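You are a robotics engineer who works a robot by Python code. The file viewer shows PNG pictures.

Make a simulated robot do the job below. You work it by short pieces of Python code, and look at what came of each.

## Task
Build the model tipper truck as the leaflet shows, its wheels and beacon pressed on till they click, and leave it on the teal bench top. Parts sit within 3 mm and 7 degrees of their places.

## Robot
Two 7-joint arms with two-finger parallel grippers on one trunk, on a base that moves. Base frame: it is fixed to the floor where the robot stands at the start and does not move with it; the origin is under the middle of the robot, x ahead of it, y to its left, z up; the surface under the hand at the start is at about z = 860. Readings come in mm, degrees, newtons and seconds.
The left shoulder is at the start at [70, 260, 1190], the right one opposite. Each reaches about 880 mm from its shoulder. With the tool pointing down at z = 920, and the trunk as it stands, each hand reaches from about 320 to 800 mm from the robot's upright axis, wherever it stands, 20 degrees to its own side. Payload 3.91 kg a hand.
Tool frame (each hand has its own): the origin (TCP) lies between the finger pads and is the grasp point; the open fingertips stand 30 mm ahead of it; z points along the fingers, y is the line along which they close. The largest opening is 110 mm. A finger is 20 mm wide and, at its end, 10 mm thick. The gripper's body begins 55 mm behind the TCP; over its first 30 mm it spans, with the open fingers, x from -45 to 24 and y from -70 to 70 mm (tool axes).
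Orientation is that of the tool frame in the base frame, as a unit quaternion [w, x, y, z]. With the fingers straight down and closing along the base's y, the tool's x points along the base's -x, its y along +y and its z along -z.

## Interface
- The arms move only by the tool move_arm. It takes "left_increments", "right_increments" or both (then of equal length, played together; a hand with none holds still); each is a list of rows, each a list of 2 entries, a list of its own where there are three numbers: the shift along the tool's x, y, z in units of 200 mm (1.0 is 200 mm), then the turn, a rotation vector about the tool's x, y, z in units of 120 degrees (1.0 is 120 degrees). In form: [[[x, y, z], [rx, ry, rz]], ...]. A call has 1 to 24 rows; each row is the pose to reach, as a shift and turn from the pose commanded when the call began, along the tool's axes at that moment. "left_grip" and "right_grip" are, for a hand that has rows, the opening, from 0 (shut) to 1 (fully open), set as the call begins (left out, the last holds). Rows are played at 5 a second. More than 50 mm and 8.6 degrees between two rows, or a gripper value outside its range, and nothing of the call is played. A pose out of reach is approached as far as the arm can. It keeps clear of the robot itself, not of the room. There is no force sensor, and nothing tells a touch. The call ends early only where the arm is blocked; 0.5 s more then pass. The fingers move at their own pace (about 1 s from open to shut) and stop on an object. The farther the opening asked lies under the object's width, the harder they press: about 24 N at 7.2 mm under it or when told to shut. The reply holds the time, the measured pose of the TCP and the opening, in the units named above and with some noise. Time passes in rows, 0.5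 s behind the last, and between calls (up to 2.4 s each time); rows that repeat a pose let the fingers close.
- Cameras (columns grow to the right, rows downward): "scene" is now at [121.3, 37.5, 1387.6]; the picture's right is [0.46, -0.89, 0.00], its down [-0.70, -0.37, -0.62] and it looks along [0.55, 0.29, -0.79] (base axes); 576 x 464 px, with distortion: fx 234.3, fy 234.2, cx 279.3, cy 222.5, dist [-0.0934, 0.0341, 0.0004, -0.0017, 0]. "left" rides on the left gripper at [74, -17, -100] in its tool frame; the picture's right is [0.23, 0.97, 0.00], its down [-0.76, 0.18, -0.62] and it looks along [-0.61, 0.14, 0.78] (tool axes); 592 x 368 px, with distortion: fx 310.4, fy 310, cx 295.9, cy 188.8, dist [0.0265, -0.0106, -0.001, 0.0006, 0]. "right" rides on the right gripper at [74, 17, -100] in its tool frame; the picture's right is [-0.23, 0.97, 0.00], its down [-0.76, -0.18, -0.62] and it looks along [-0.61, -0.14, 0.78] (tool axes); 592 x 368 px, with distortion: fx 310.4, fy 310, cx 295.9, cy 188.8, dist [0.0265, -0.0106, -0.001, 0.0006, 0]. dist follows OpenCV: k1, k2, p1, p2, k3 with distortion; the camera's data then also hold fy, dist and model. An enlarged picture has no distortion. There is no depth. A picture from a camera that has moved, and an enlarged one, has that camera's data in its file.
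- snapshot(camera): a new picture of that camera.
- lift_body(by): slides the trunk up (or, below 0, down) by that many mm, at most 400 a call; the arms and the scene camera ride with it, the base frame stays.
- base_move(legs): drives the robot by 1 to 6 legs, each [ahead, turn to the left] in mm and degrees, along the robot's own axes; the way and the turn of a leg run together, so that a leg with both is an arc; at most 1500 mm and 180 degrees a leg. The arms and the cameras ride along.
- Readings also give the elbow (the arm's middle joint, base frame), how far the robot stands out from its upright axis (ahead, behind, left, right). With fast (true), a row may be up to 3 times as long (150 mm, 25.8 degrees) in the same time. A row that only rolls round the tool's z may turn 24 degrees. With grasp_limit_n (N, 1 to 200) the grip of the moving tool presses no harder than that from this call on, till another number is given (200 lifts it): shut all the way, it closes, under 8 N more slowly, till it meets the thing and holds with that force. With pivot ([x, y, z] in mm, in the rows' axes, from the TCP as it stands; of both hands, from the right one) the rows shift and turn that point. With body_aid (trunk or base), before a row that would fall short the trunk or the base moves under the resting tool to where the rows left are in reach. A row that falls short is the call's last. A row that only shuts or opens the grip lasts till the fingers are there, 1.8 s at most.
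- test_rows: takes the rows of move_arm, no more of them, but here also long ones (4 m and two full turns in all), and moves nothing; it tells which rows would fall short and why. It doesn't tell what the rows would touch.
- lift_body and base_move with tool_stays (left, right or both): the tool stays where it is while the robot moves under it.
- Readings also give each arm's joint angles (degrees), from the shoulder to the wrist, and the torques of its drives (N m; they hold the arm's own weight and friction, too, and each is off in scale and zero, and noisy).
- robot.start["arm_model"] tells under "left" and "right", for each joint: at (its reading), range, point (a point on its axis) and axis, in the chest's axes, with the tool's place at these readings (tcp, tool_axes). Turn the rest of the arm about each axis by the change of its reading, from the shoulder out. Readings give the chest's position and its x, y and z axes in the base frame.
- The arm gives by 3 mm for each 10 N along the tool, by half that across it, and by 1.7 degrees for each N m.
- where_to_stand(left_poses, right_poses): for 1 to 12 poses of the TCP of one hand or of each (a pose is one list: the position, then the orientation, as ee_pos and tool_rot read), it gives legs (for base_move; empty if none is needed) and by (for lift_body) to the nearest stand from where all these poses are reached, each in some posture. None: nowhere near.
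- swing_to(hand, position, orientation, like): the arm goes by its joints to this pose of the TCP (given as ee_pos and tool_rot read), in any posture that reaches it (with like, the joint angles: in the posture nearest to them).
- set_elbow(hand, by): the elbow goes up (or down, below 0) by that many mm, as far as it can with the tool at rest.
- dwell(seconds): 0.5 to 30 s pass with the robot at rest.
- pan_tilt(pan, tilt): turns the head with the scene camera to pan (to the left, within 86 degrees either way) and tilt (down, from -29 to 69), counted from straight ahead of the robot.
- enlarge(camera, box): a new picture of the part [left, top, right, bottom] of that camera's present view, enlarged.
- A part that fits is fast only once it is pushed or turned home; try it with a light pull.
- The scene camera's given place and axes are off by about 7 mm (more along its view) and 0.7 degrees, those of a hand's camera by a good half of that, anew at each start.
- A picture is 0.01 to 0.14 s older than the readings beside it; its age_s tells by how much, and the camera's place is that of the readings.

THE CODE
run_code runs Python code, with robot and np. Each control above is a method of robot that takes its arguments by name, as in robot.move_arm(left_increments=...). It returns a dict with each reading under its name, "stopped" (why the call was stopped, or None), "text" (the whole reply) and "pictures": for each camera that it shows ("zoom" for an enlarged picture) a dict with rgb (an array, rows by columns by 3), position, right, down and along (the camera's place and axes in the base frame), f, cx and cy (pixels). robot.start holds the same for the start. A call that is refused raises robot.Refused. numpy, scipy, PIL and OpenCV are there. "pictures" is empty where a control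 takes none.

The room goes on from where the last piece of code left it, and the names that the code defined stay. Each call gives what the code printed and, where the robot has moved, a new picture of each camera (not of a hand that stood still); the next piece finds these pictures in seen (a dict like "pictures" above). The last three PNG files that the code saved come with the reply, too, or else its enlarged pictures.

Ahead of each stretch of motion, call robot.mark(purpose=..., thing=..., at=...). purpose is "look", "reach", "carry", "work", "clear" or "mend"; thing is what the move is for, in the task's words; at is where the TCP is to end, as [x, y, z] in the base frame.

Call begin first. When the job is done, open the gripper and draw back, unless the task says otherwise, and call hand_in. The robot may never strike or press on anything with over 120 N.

Request:
begin()

```text
The code runs in /workdir/runs/start0.
clock: 0.0
left_ee_pos: [378.0, 507.9, 1111.9]
left_tool_rot: [-0.001, 0.001, 1.0, 0.0]
left_grip_width: 110.0
left_joint angles: [-9.1, 127.5, 9.8, 115.8, -70.5, 32.0, 127.9]
left_joint torques: [9.37, 14.73, 6.13, -3.85, 0.05, 0.06, 0.02]
left_elbow: [137.2, 555.7, 1416.0]
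right_ee_pos: [456.5, 5.1, 1100.9]
right_tool_rot: [0.001, 0.0, 1.0, 0.0]
right_grip_width: 109.9
right_joint angles: [122.3, 0.2, -99.5, 96.7, -76.5, 30.9, -172.5]
right_joint torques: [18.38, 3.67, 11.08, -5.64, -0.12, -0.01, 0.1]
right_elbow: [392.5, -230.4, 1385.8]
trunk travel left (down, up): [-700.0, 240.0]
robot x, y, heading: [0.7, 1.6, -0.3]
stands out: [503.0, 284.0, 640.0, 323.0]
chest position: [-1.1, 0.1, 1190.0]
chest axes: [[1.0, 0.0, -0.0001], [0.0, 1.0, -0.0002], [0.0001, 0.0002, 1.0]]
head pan, tilt: [27.6, 51.9]
at 0 s; pictures: scene, right, left
```

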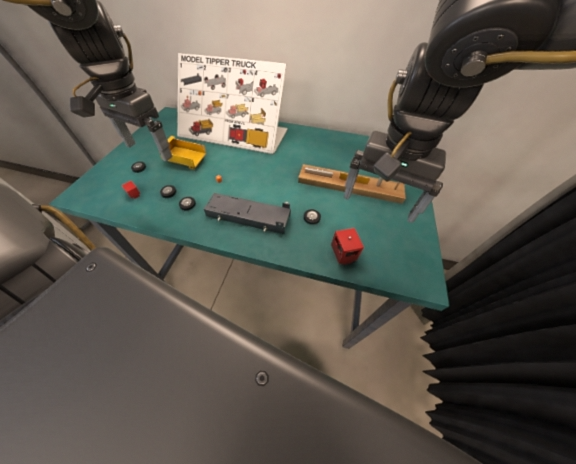

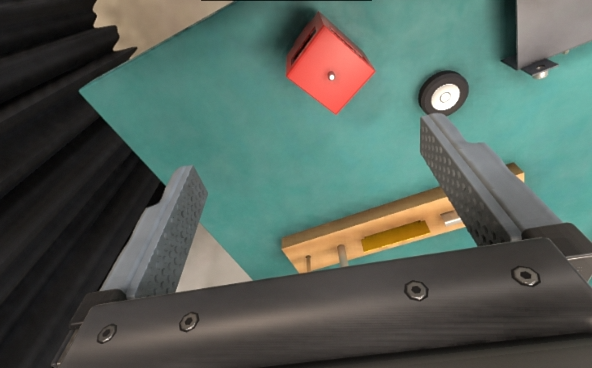

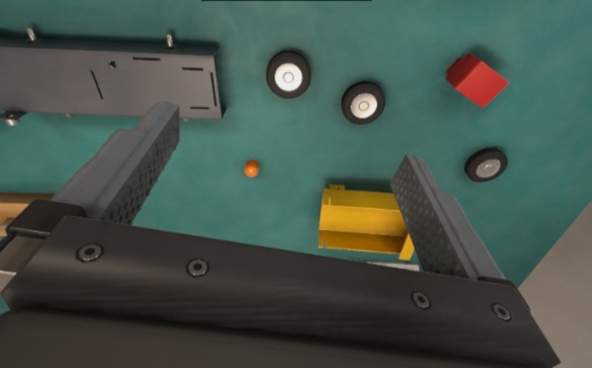

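```python
import numpy as np, cv2
from PIL import Image
print(robot.start.keys())
print(robot.start['arm_model'])
for k,v in robot.start['pictures'].items():
    print(k,{a:(b if a!='rgb' else b.shape) for a,b in v.items()})
r=robot.enlarge(camera='scene',box=[170,45,295,160])
print(r['text']); print({a:(b if a!='rgb' else b.shape) for a,b in r['pictures']['zoom'].items()})
Image.fromarray(r['pictures']['zoom']['rgb']).save('leaf.png')
```

```text
dict_keys(['stopped', 'text', 'clock', 'left_ee_pos', 'left_tool_rot', 'left_grip_width', 'left_joint angles', 'left_joint torques', 'left_elbow', 'right_ee_pos', 'right_tool_rot', 'right_grip_width', 'right_joint angles', 'right_joint torques', 'right_elbow', 'trunk travel left (down, up)', 'robot x, y, heading', 'stands out', 'chest position', 'chest axes', 'head pan, tilt', 'pictures', 'arm_model'])
{'left': {'at': [-9.13, 127.49, 9.78, 115.84, -70.51, 32.05, 127.87], 'range': [[-66.0, 170.0], [-23.0, 147.0], [-147.0, 147.0], [2.0, 144.0], [-84.0, 84.0], [-115.0, 115.0], [-172.0, 172.0]], 'point': [[69.8, 187.5, 0.1], [69.8, 259.9, 0.1], [80.8, 349.9, 68.4], [137.2, 556.9, 226.9], [351.2, 475.8, 177.7], [376.5, 508.3, 112.0], [376.5, 508.3, 57.0]], 'axis': [[0.0, -1.0, -0.0002], [0.9874, 0.0, -0.1585], [-0.0965, -0.7933, -0.6011], [0.0438, 0.5999, -0.7989], [-0.5202, -0.669, -0.5309], [-0.7894, 0.6138, 0.0], [-0.0002, -0.0003, 1.0]], 'slides': [False, False, False, False, False, False, False], 'tcp': [376.5, 508.3, -78.0], 'tool_axes': [[-1.0, 0.0, -0.0002], [0.0, 1.0, 0.0003], [0.0002, 0.0003, -1.0]]}, 'right': {'at': [122.27, 0.16, -99.53, 96.73, -76.49, 30.93, -172.46], 'range': [[-66.0, 170.0], [-23.0, 147.0], [-147.0, 147.0], [2.0, 144.0], [-84.0, 84.0], [-115.0, 115.0], [-172.0, 172.0]], 'point': [[69.8, -188.1, 0.0],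 [69.8, -260.4, 0.0], [165.8, -260.8, 60.6], [392.6, -231.0, 197.8], [416.9, -0.1, 167.4], [456.4, 5.2, 100.9], [456.4, 5.2, 45.9]], 'axis': [[0.0, -1.0, -0.0002], [0.5341, 0.0002, -0.8454], [0.8454, -0.003, 0.5341], [-0.5263, 0.1655, 0.8341], [0.8503, 0.1126, 0.5142], [-0.1315, 0.9913, 0.0005], [0.0002, 0.0005, -1.0]], 'slides': [False, False, False, False, False, False, False], 'tcp': [456.4, 5.3, -89.1], 'tool_axes': [[-1.0, -0.0002, -0.0002], [-0.0002, 1.0, 0.0005], [0.0002, 0.0005, -1.0]]}}
scene {'position': array([ 121.3,   37.5, 1387.6]), 'right': array([ 4.639e-01, -8.859e-01,  1.000e-04]), 'down': array([-0.697 , -0.3651, -0.6172]), 'along': array([ 0.5468,  0.2862, -0.7868]), 'f': 234.3, 'cx': 279.3, 'cy': 222.5, 'fy': 234.2, 'dist': array([-0.0934,  0.0341,  0.0004, -0.0017,  0.    ]), 'model': 'radial', 'age_s': 0.086, 'rgb': (464, 576, 3)}
right {'position': array([ 385.7,   21.4, 1202.6]), 'right': array([0.2257, 0.9742, 0.001 ]), 'down': array([ 0.7615, -0.177 ,  0.6235]), 'along': array([ 0.6075, -0.1399, -0.7818]), 'f': 310.4, 'cx': 295.9, 'cy': 188.8, 'fy': 310.0, 'dist': array([ 0.0265, -0.0106, -0.001 ,  0.0006,  0.    ]), 'model': 'radial', 'age_s': 0.092, 'rgb': (368, 592, 3)}
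left {'position': array([ 303. ,  493.1, 1213.2]), 'right': array([-0.2269,  0.9739, -0.0017]), 'down': array([0.7617, 0.1786, 0.6228]), 'along': array([ 0.6068,  0.1401, -0.7824]), 'f': 310.4, 'cx': 295.9, 'cy': 188.8, 'fy': 310.0, 'dist': array([ 0.0265, -0.0106, -0.001 ,  0.0006,  0.    ]), 'model': 'radial', 'age_s': 0.089, 'rgb': (368, 592, 3)}
3.69 times; it has an f, cx and cy of its own
{'position': array([ 121.3,   37.5, 1387.6]), 'right': array([ 4.639e-01, -8.859e-01,  1.000e-04]), 'down': array([-0.697 , -0.3651, -0.6172]), 'along': array([ 0.5468,  0.2862, -0.7868]), 'f': 863.9, 'cx': 469.7, 'cy': 693.1, 'age_s': 0.086, 'rgb': (461, 576, 3)}
at 0 s; pictures: leaf.png
```

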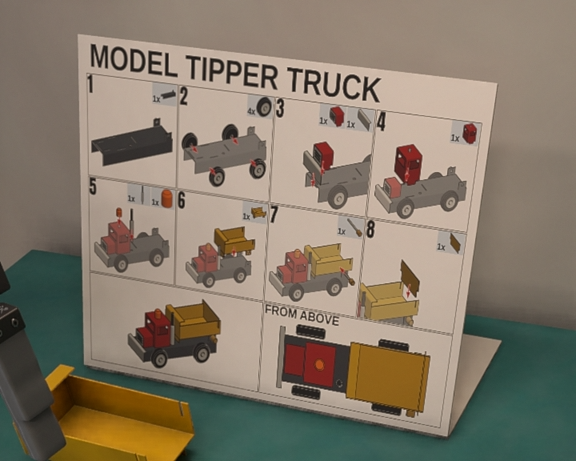

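```python
def Z(cam,box,name=None,up=1):
    r=robot.enlarge(camera=cam,box=[int(b) for b in box])
    p=r['pictures']['zoom']
    if name:
        im=Image.fromarray(p['rgb'])
        if up!=1: im=im.resize((int(im.width*up),int(im.height*up)),Image.LANCZOS)
        im.save(name)
    return p
p1=Z('scene',[176,60,236,100],'a.png',2)
p2=Z('scene',[226,62,286,104],'b.png',2)
p3=Z('scene',[176,88,236,124],'c.png',2)
```

```text
at 0 s; pictures: a.png, b.png, c.png
```

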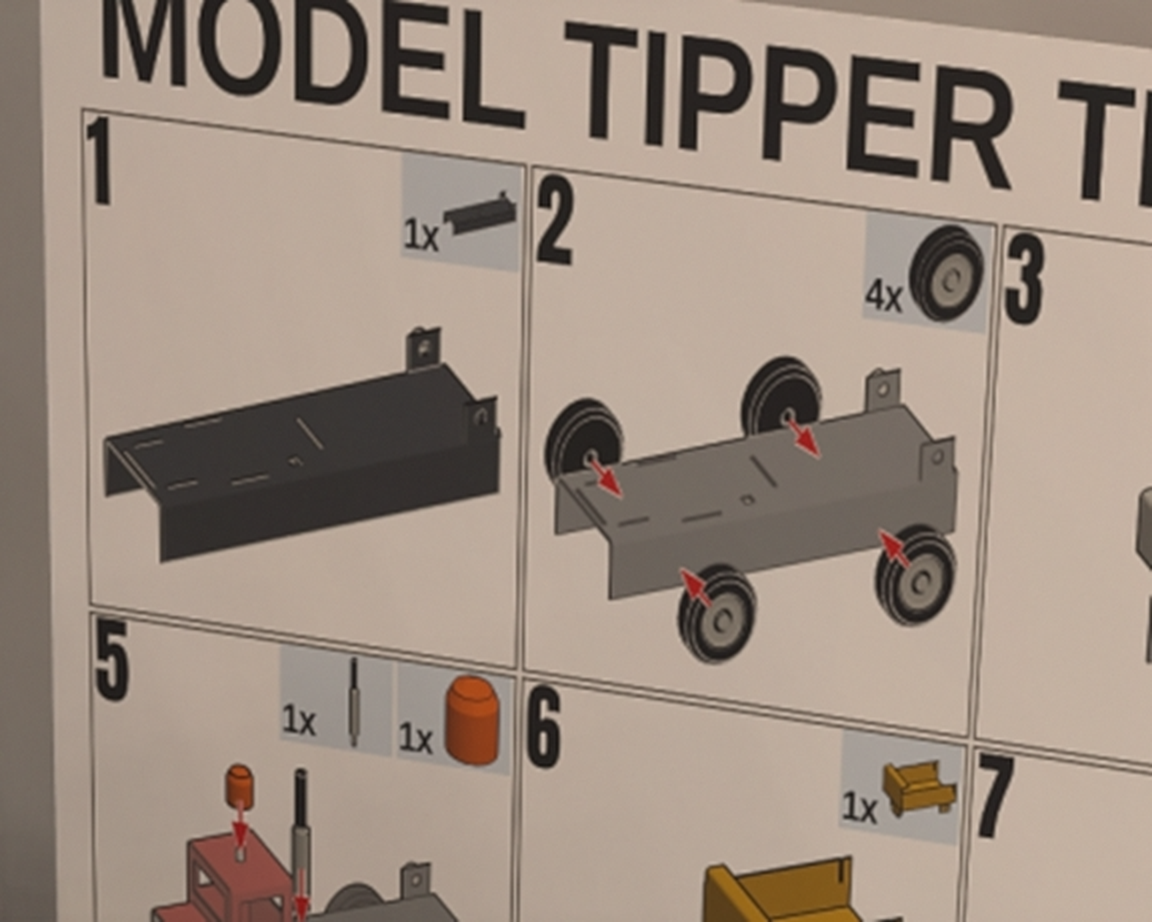

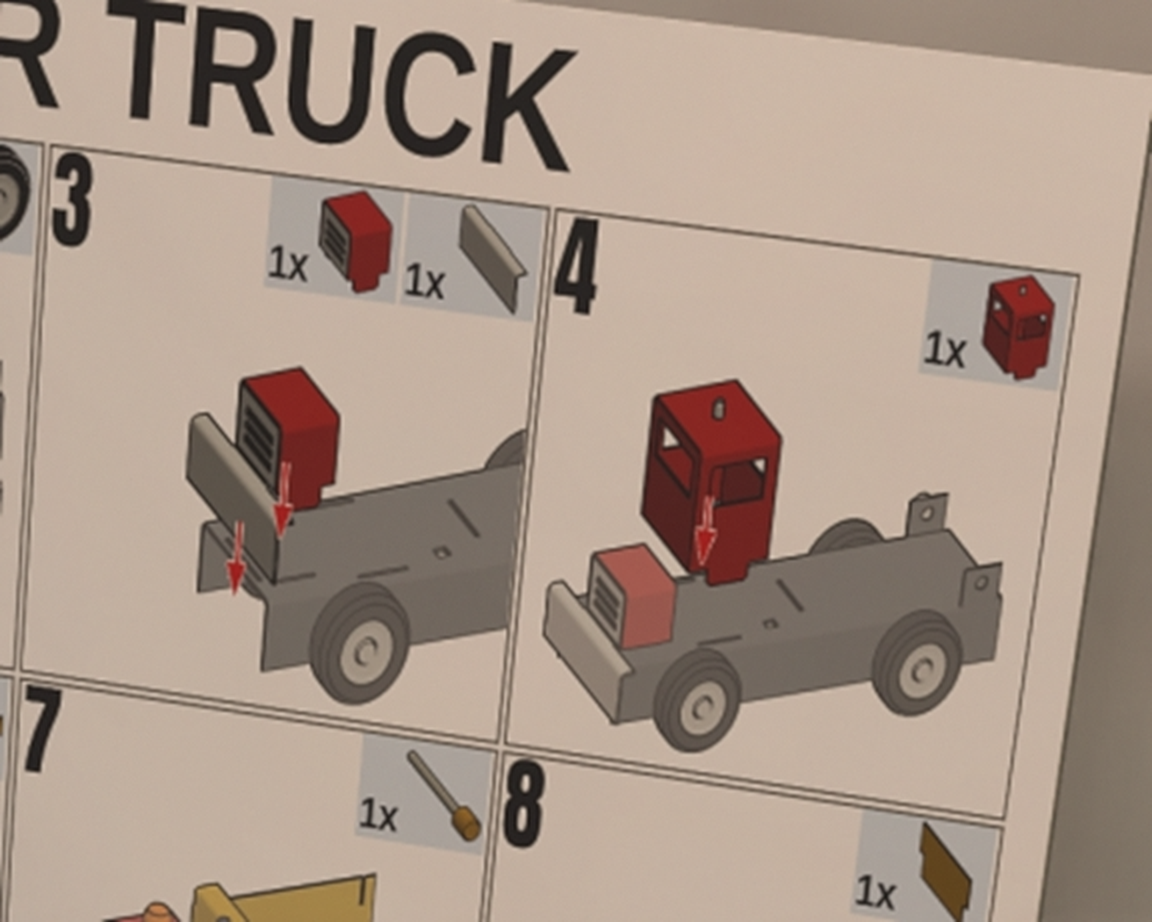

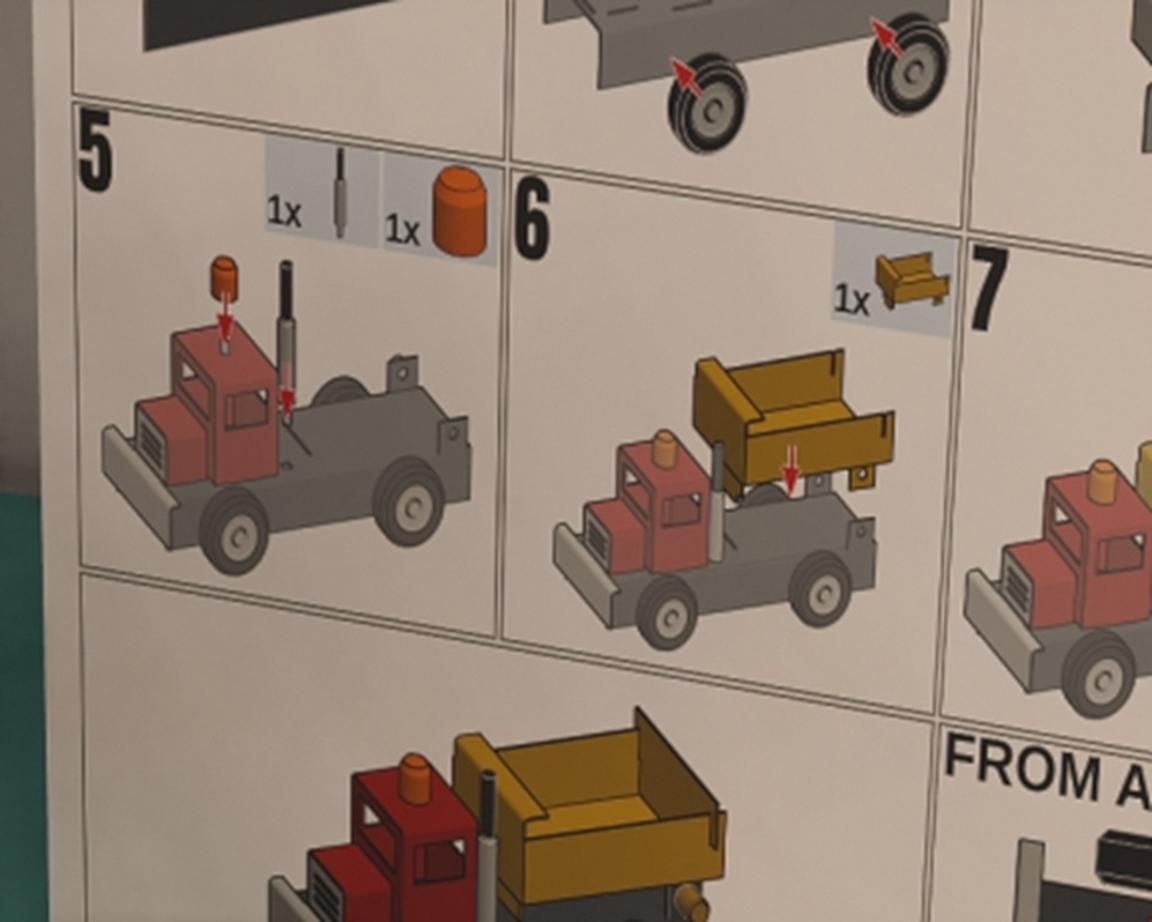

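```python
p1=Z('scene',[220,92,284,128],'a.png',2)
p2=Z('scene',[176,112,230,145],'b.png',2)
p3=Z('scene',[220,116,280,154],'c.png',2)
```

```text
at 0 s; pictures: a.png, b.png, c.png
```

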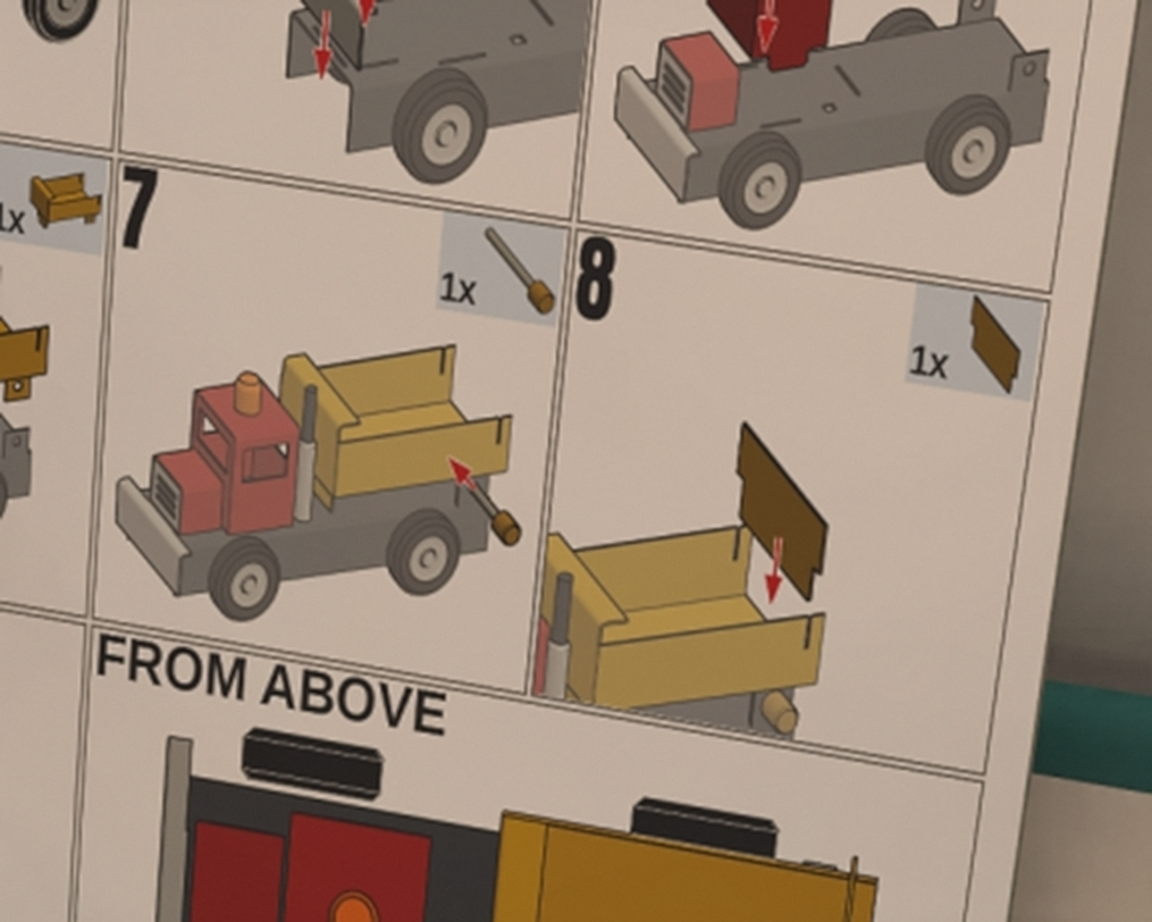

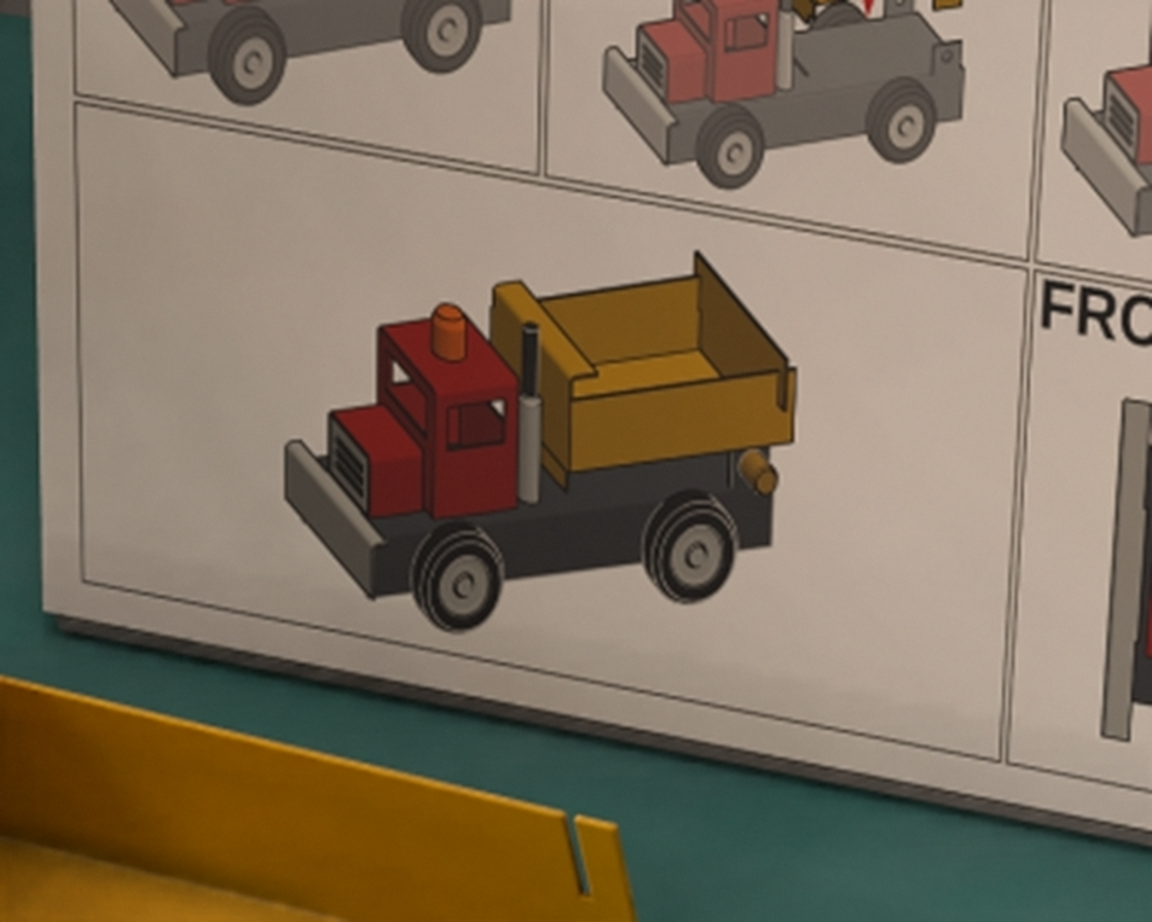

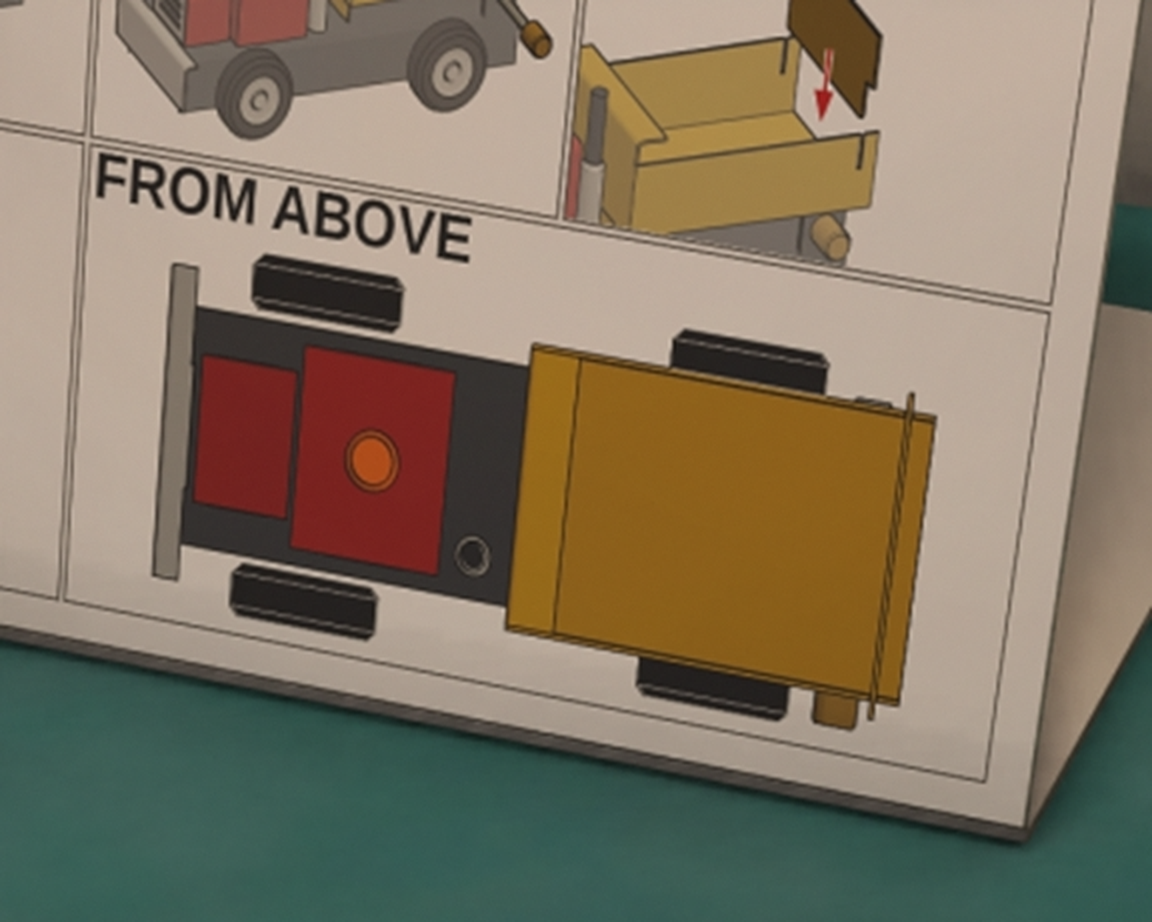

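```python
p1=Z('scene',[198,180,298,245],'a.png',2)
p2=Z('scene',[292,150,412,215],'b.png',2)
p3=Z('scene',[115,128,230,218],'c.png',2)
```

```text
at 0 s; pictures: a.png, b.png, c.png
```

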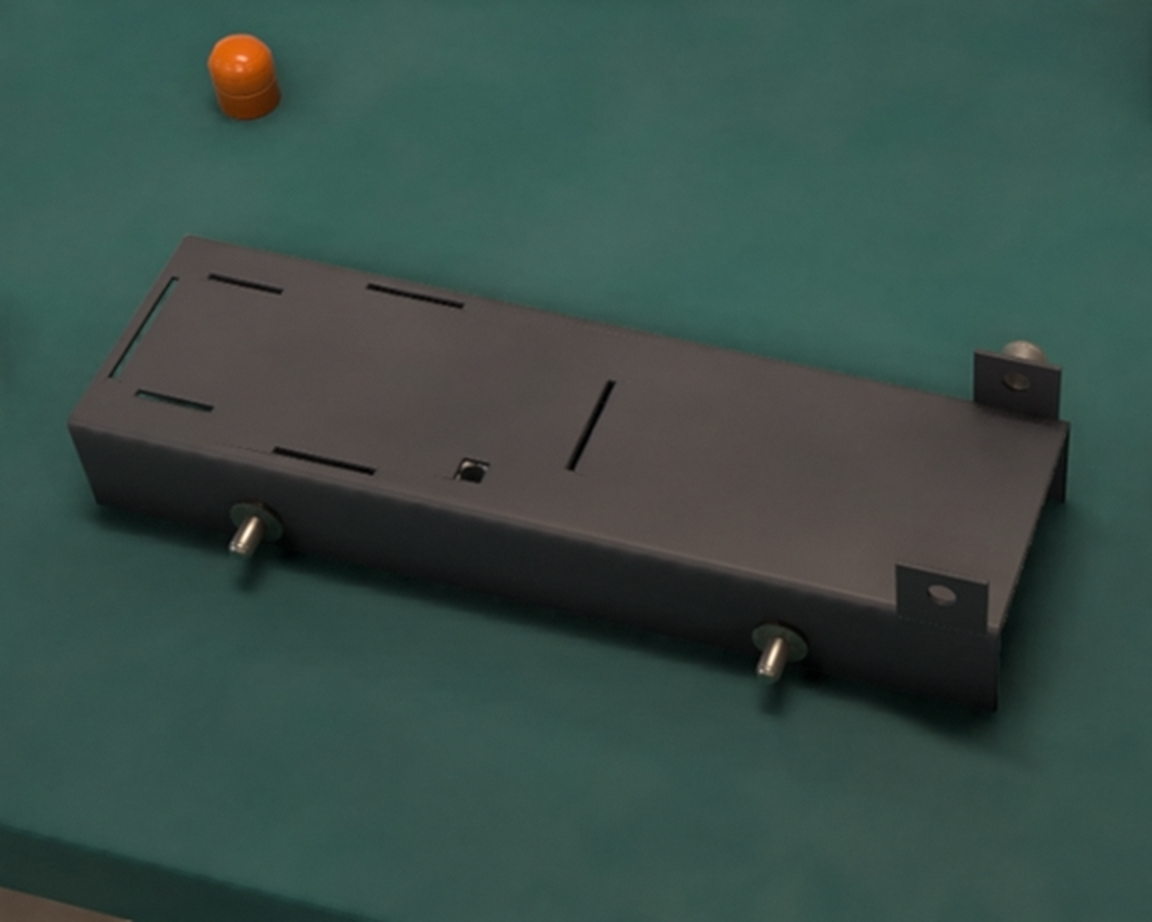

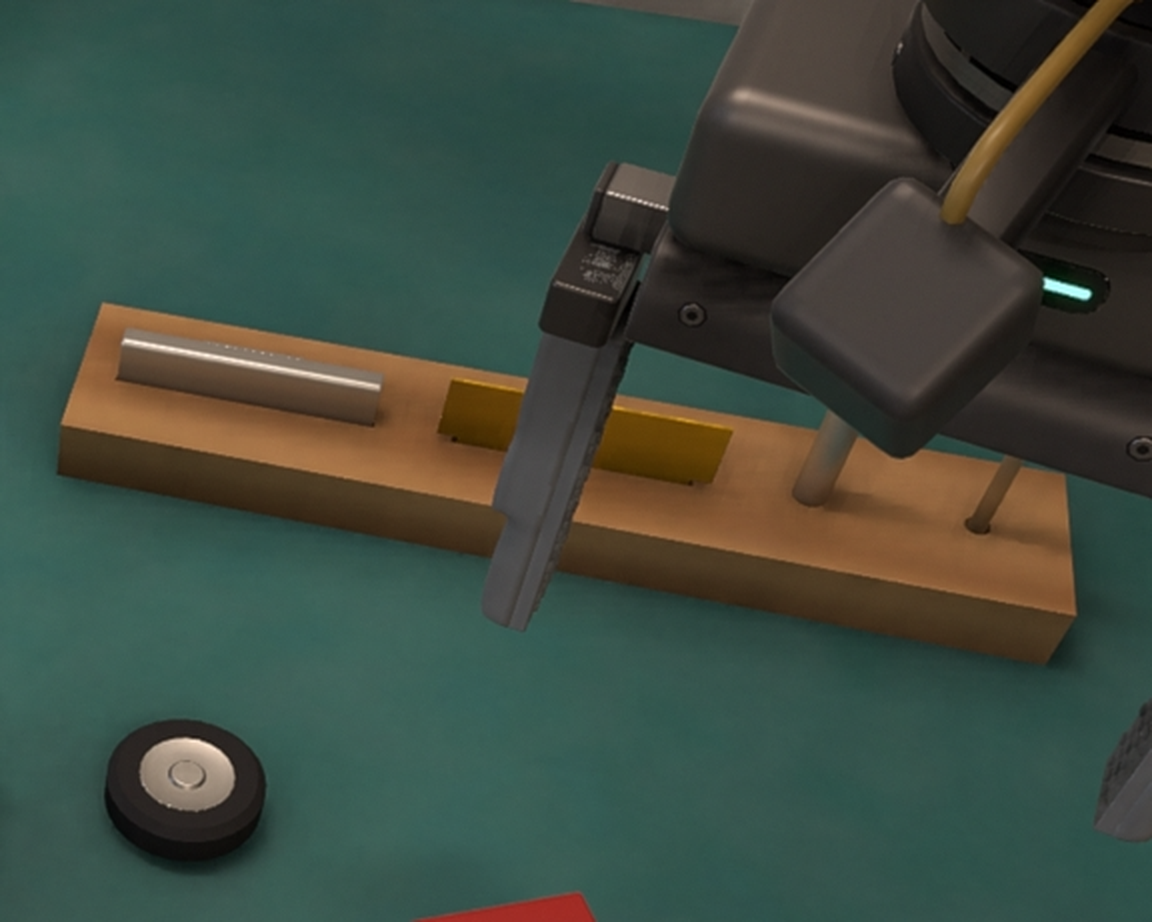

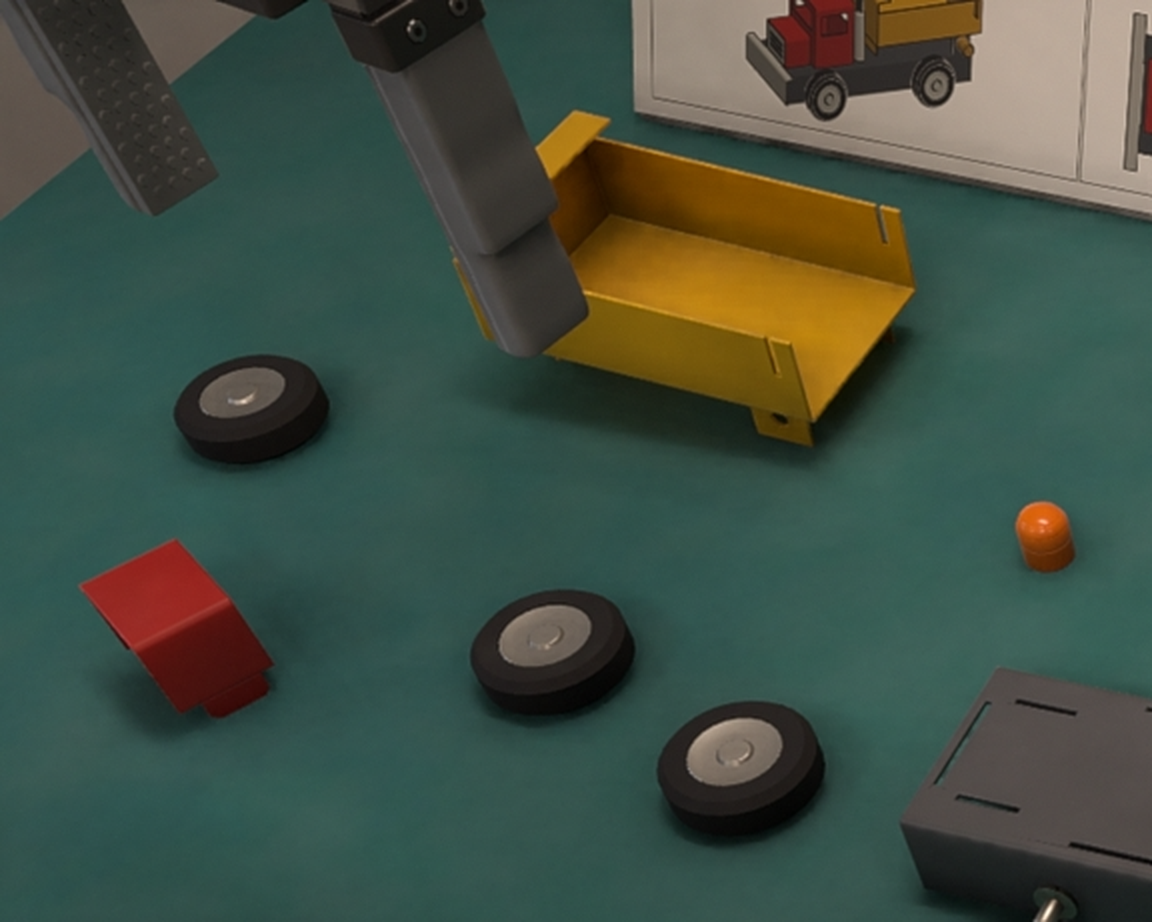

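```python
pa=Z('left',[0,0,240,150],'a.png',2)
pb=Z('right',[260,0,400,130],'b.png',2)
pc=Z('right',[270,150,540,290],'c.png',2)
```

```text
at 0 s; pictures: a.png, b.png, c.png
```

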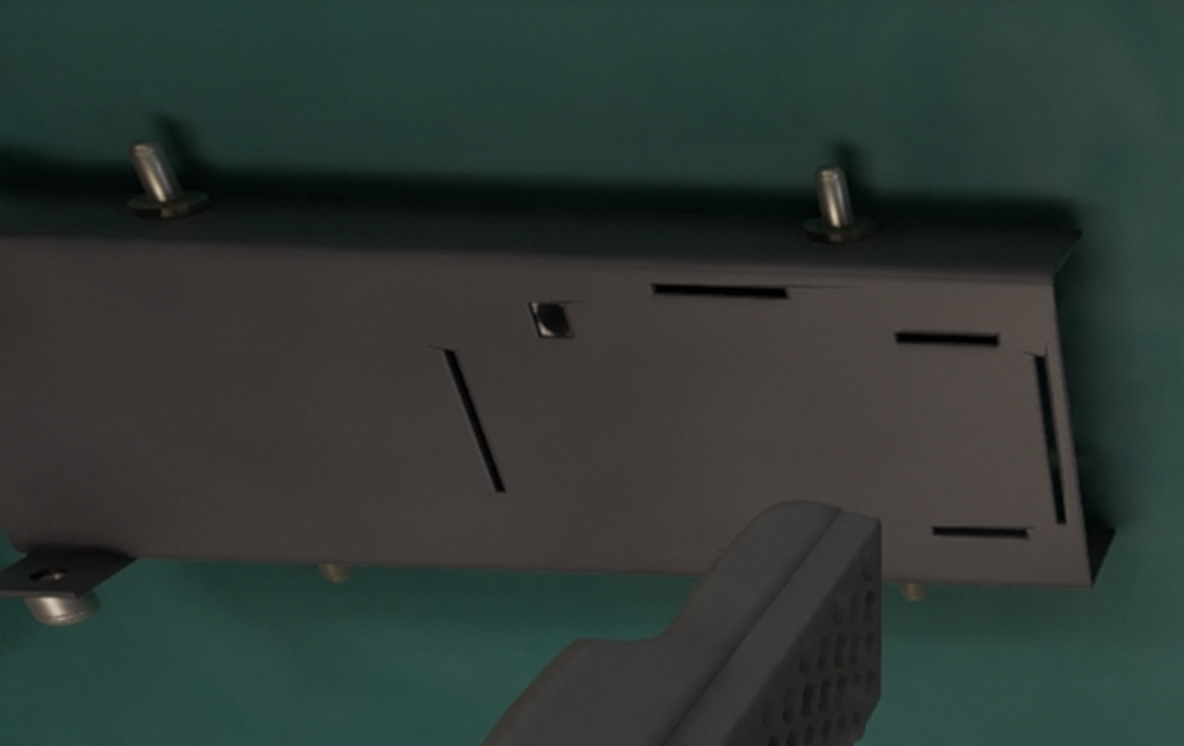

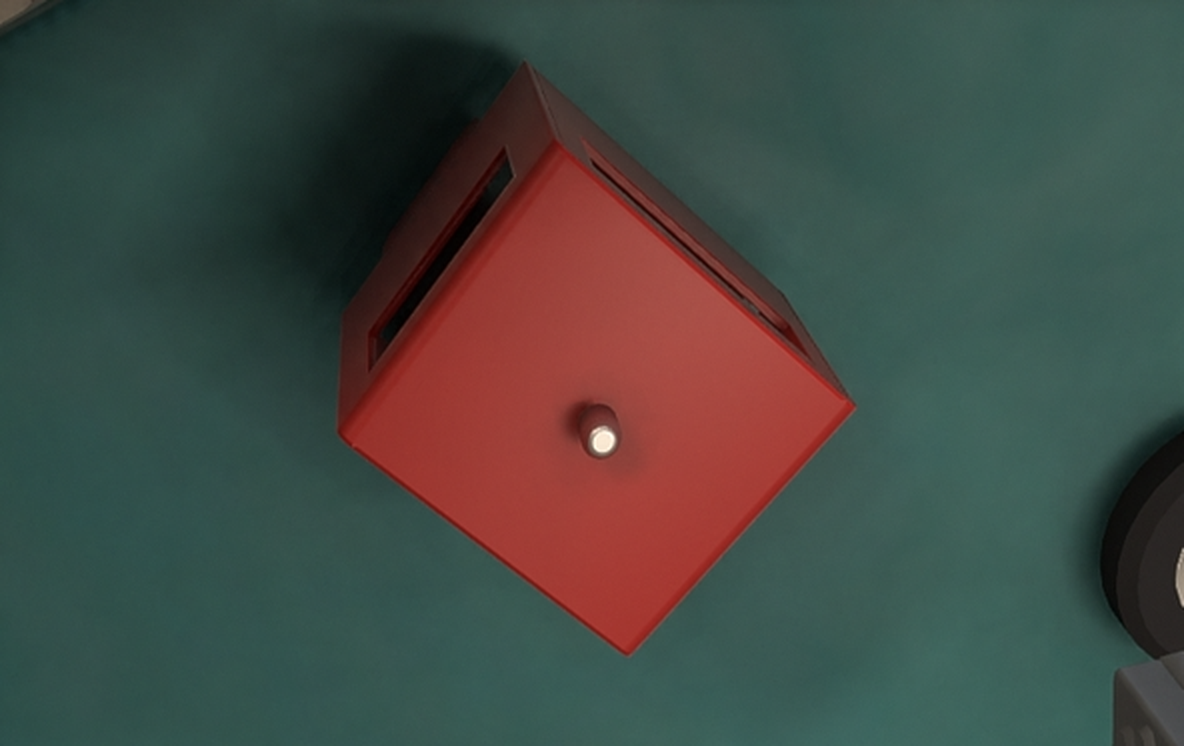

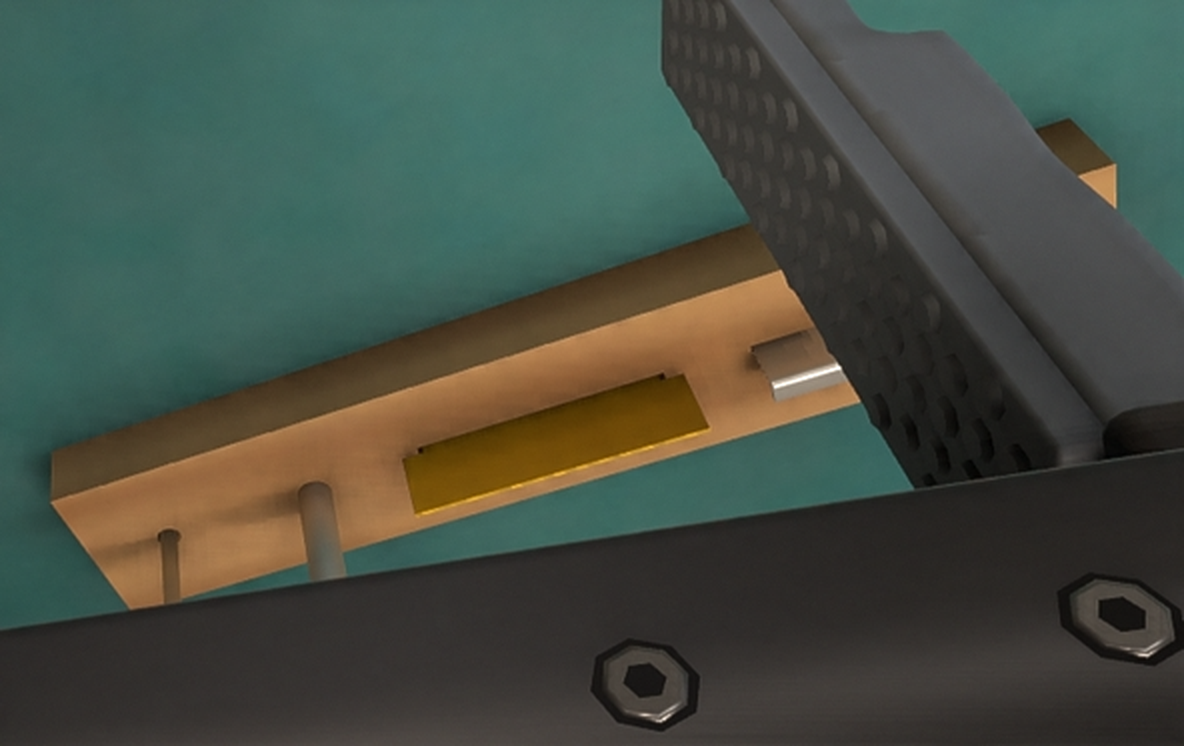

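```python
pd=Z('scene',[320,215,380,275],'a.png',2)
pe=Z('left',[430,35,530,125],'b.png',2)
pf=Z('left',[300,165,440,275],'c.png',2)
```

```text
at 0 s; pictures: a.png, b.png, c.png
```

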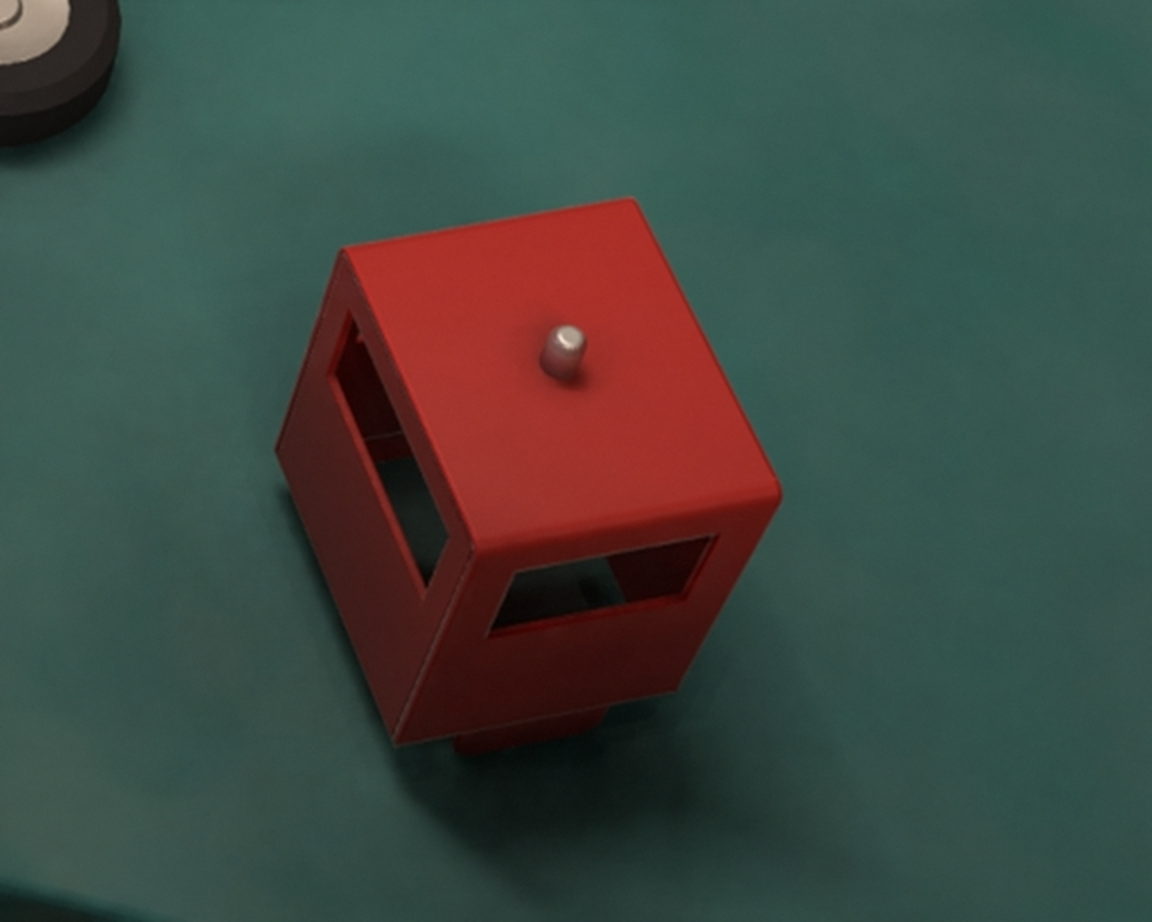

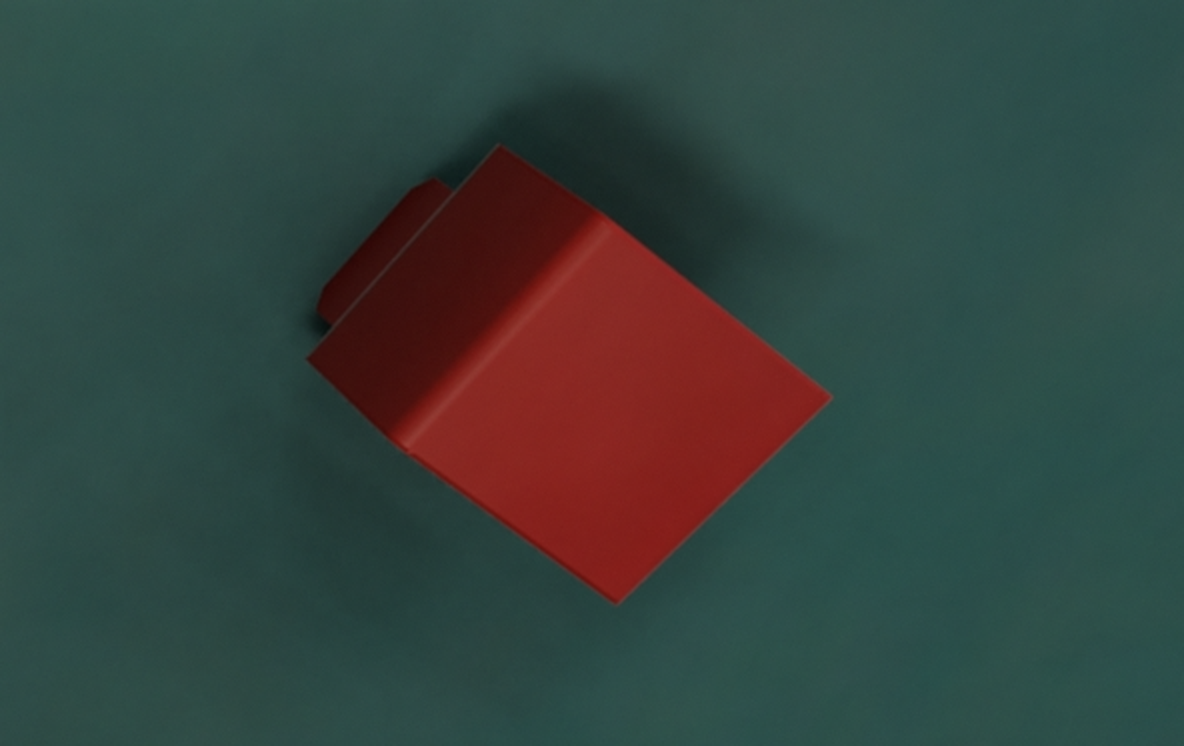

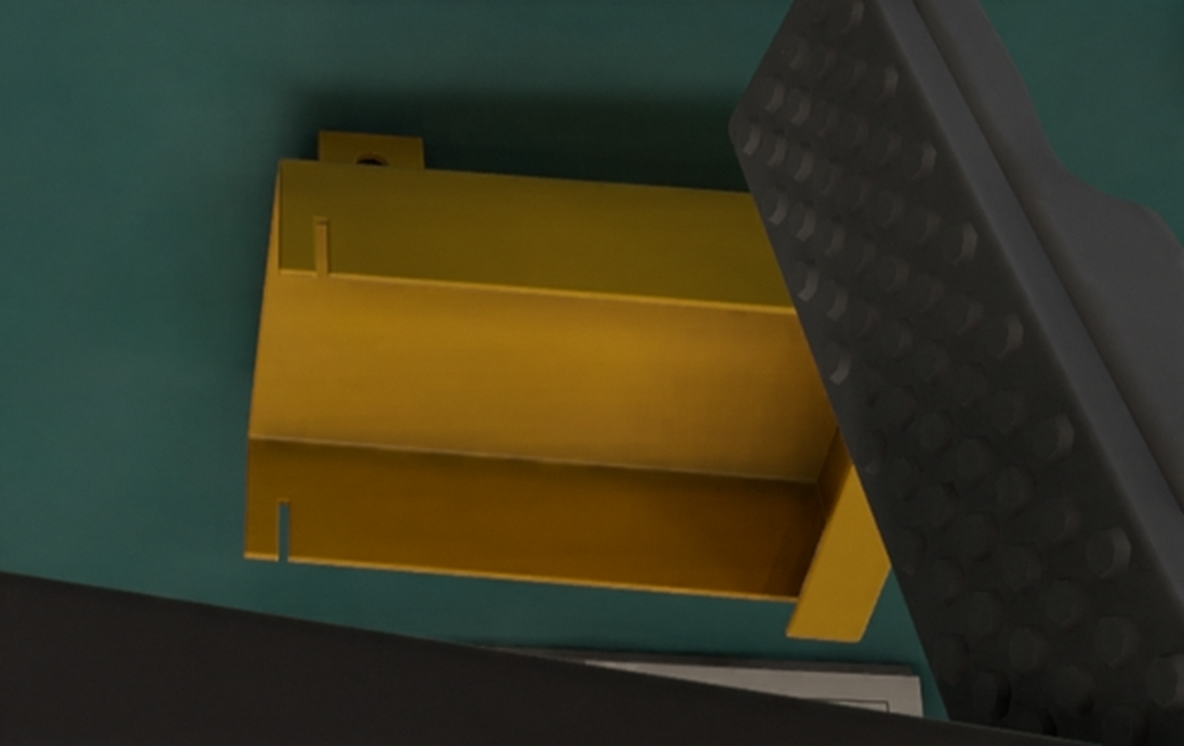

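```python
from scipy.spatial.transform import Rotation as Rot, Slerp
from scipy.optimize import least_squares
np.set_printoptions(precision=2,suppress=True,linewidth=160)
def camR(p): 
    M=np.array([p['right'],p['down'],p['along']]).T
    U,S,Vt=np.linalg.svd(M); return U@Vt
def ray(p,u,v,up=1):
    u=(u+0.5)/up-0.5; v=(v+0.5)/up-0.5
    fy=p.get('fy',p['f'])
    if 'dist' in p:
        K=np.array([[p['f'],0,p['cx']],[0,fy,p['cy']],[0,0,1]])
        x,y=cv2.undistortPointsIter(np.array([[[u,v]]],float),K,np.array(p['dist'],float),None,None,(3,100,1e-9))[0,0]
    else: x=(u-p['cx'])/p['f']; y=(v-p['cy'])/fy
    d=camR(p)@np.array([x,y,1.]); return np.array(p['position'],float),d/np.linalg.norm(d)
def onz(p,u,v,z,up=1):
    o,d=ray(p,u,v,up); return o+d*(z-o[2])/d[2]
def proj(p,X,up=1):
    X=np.atleast_2d(np.array(X,float)); c=(X-p['position'])@camR(p)
    x=c[:,0]/c[:,2]; y=c[:,1]/c[:,2]
    if 'dist' in p:
        k1,k2,p1,p2,k3=p['dist']; r2=x*x+y*y; g=1+k1*r2+k2*r2*r2+k3*r2**3
        x,y=x*g+2*p1*x*y+p2*(r2+2*x*x), y*g+p1*(r2+2*y*y)+2*p2*x*y
    uv=np.stack([x*p['f']+p['cx'],y*p.get('fy',p['f'])+p['cy']],1)
    return (uv+0.5)*up-0.5
def tri(rays):
    A=np.zeros((3,3));b=np.zeros(3)
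    for o,d in rays:
        M=np.eye(3)-np.outer(d,d);A+=M;b+=M@o
    X=np.linalg.solve(A,b)
    return X,[round(float(np.linalg.norm(np.cross(X-o,d))),2) for o,d in rays]
pch=Z('scene',[198,180,298,245]); prk=Z('scene',[292,150,412,215]); plf=Z('scene',[115,128,230,218])
pairs={'FLtop':((70,423),(1053,277)),'FRtop':((188,236),(1091,586)),'FLbot':((98,503),(1082,230)),
'xslotL':((571,469),(448,350)),'xslotR':((612,381),(500,491)),'hole':((472,470),(551,319)),'axFL':((238,548),(829,171)),'axRL':((767,673),(146,149)),
'bslotL':((112,376),(1039,355)),'bslotR':((175,279),(1061,522)),'lugR':((1016,381),(48,575))}
for k,(a,b) in pairs.items():
    print(k,*tri([ray(pch,*a,2),ray(pa,*b,2)]))
print('cab')
for a,b in [((567,336),(603,440)),((342,248),(856,405)),((634,198),(628,656)),((782,492),(339,432)),((472,549),(557,140)),((396,745),(525,62))]:
    print(*tri([ray(pd,*a,2),ray(pb,*b,2)]))
S0=robot.start['pictures']
for nm,a,b in [('w1',(735,749),(289,77)),('w2',(545,634),(364,105)),('w3',(242,393),(487,167))]:
    print(nm,*tri([ray(plf,*a,2),ray(S0['left'],*b)]))
print('w4',*tri([ray(prk,187,773,2),ray(S0['right'],446,97)]))
print('rack',*tri([ray(prk,1046,664,2),ray(pc,52,453,2)]),*tri([ray(prk,1076,615,2),ray(pc,53,501,2)]))
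print('rack',*tri([ray(prk,59,473,2),ray(pc,1070,119,2)]),*tri([ray(prk,61,425,2),ray(pc,1116,164,2)]))
```

```text
FLtop [410.51 433.24 888.04] [0.74, 0.74]
FRtop [475.71 446.37 889.57] [0.91, 0.91]
FLbot [409.37 433.09 858.01] [0.91, 0.91]
xslotL [453.38 313.49 889.94] [1.52, 1.52]
xslotR [482.53 319.7  890.36] [1.39, 1.39]
hole [442.04 334.84 889.82] [1.47, 1.47]
axFL [406.7  384.02 870.11] [1.48, 1.48]
axRL [434.58 248.95 869.02] [1.81, 1.81]
bslotL [426.03 431.87 890.62] [1.02, 1.02]
bslotR [461.08 438.91 890.56] [0.66, 0.66]
lugR [520.36 225.88 900.47] [2.0, 2.0]
cab
[488.01  32.63 917.64] [1.14, 1.14]
[494.61  72.27 909.15] [0.23, 0.23]
[531.37  31.17 904.67] [0.84, 0.84]
[478.6   -7.17 913.18] [1.87, 1.87]
[445.42  33.39 913.07] [1.5, 1.5]
[445.21  32.41 849.97] [1.52, 1.52]
w1 [418.02 511.14 874.29] [1.01, 1.01]
w2 [428.4  601.02 876.33] [0.54, 0.54]
w3 [466.84 779.3  885.42] [0.95, 0.95]
w4 [563.99 158.45 852.92] [0.39, 0.39]
rack [742.53 -82.32 857.83] [4.51, 4.51] [738.36 -80.65 884.5 ] [3.96, 3.96]
rack [690.96 261.4  837.72] [0.88, 0.88] [691.44 262.42 861.06] [1.42, 1.42]
at 0 s; pictures: 018_zoom.png, 019_zoom.png, 020_zoom.png
```

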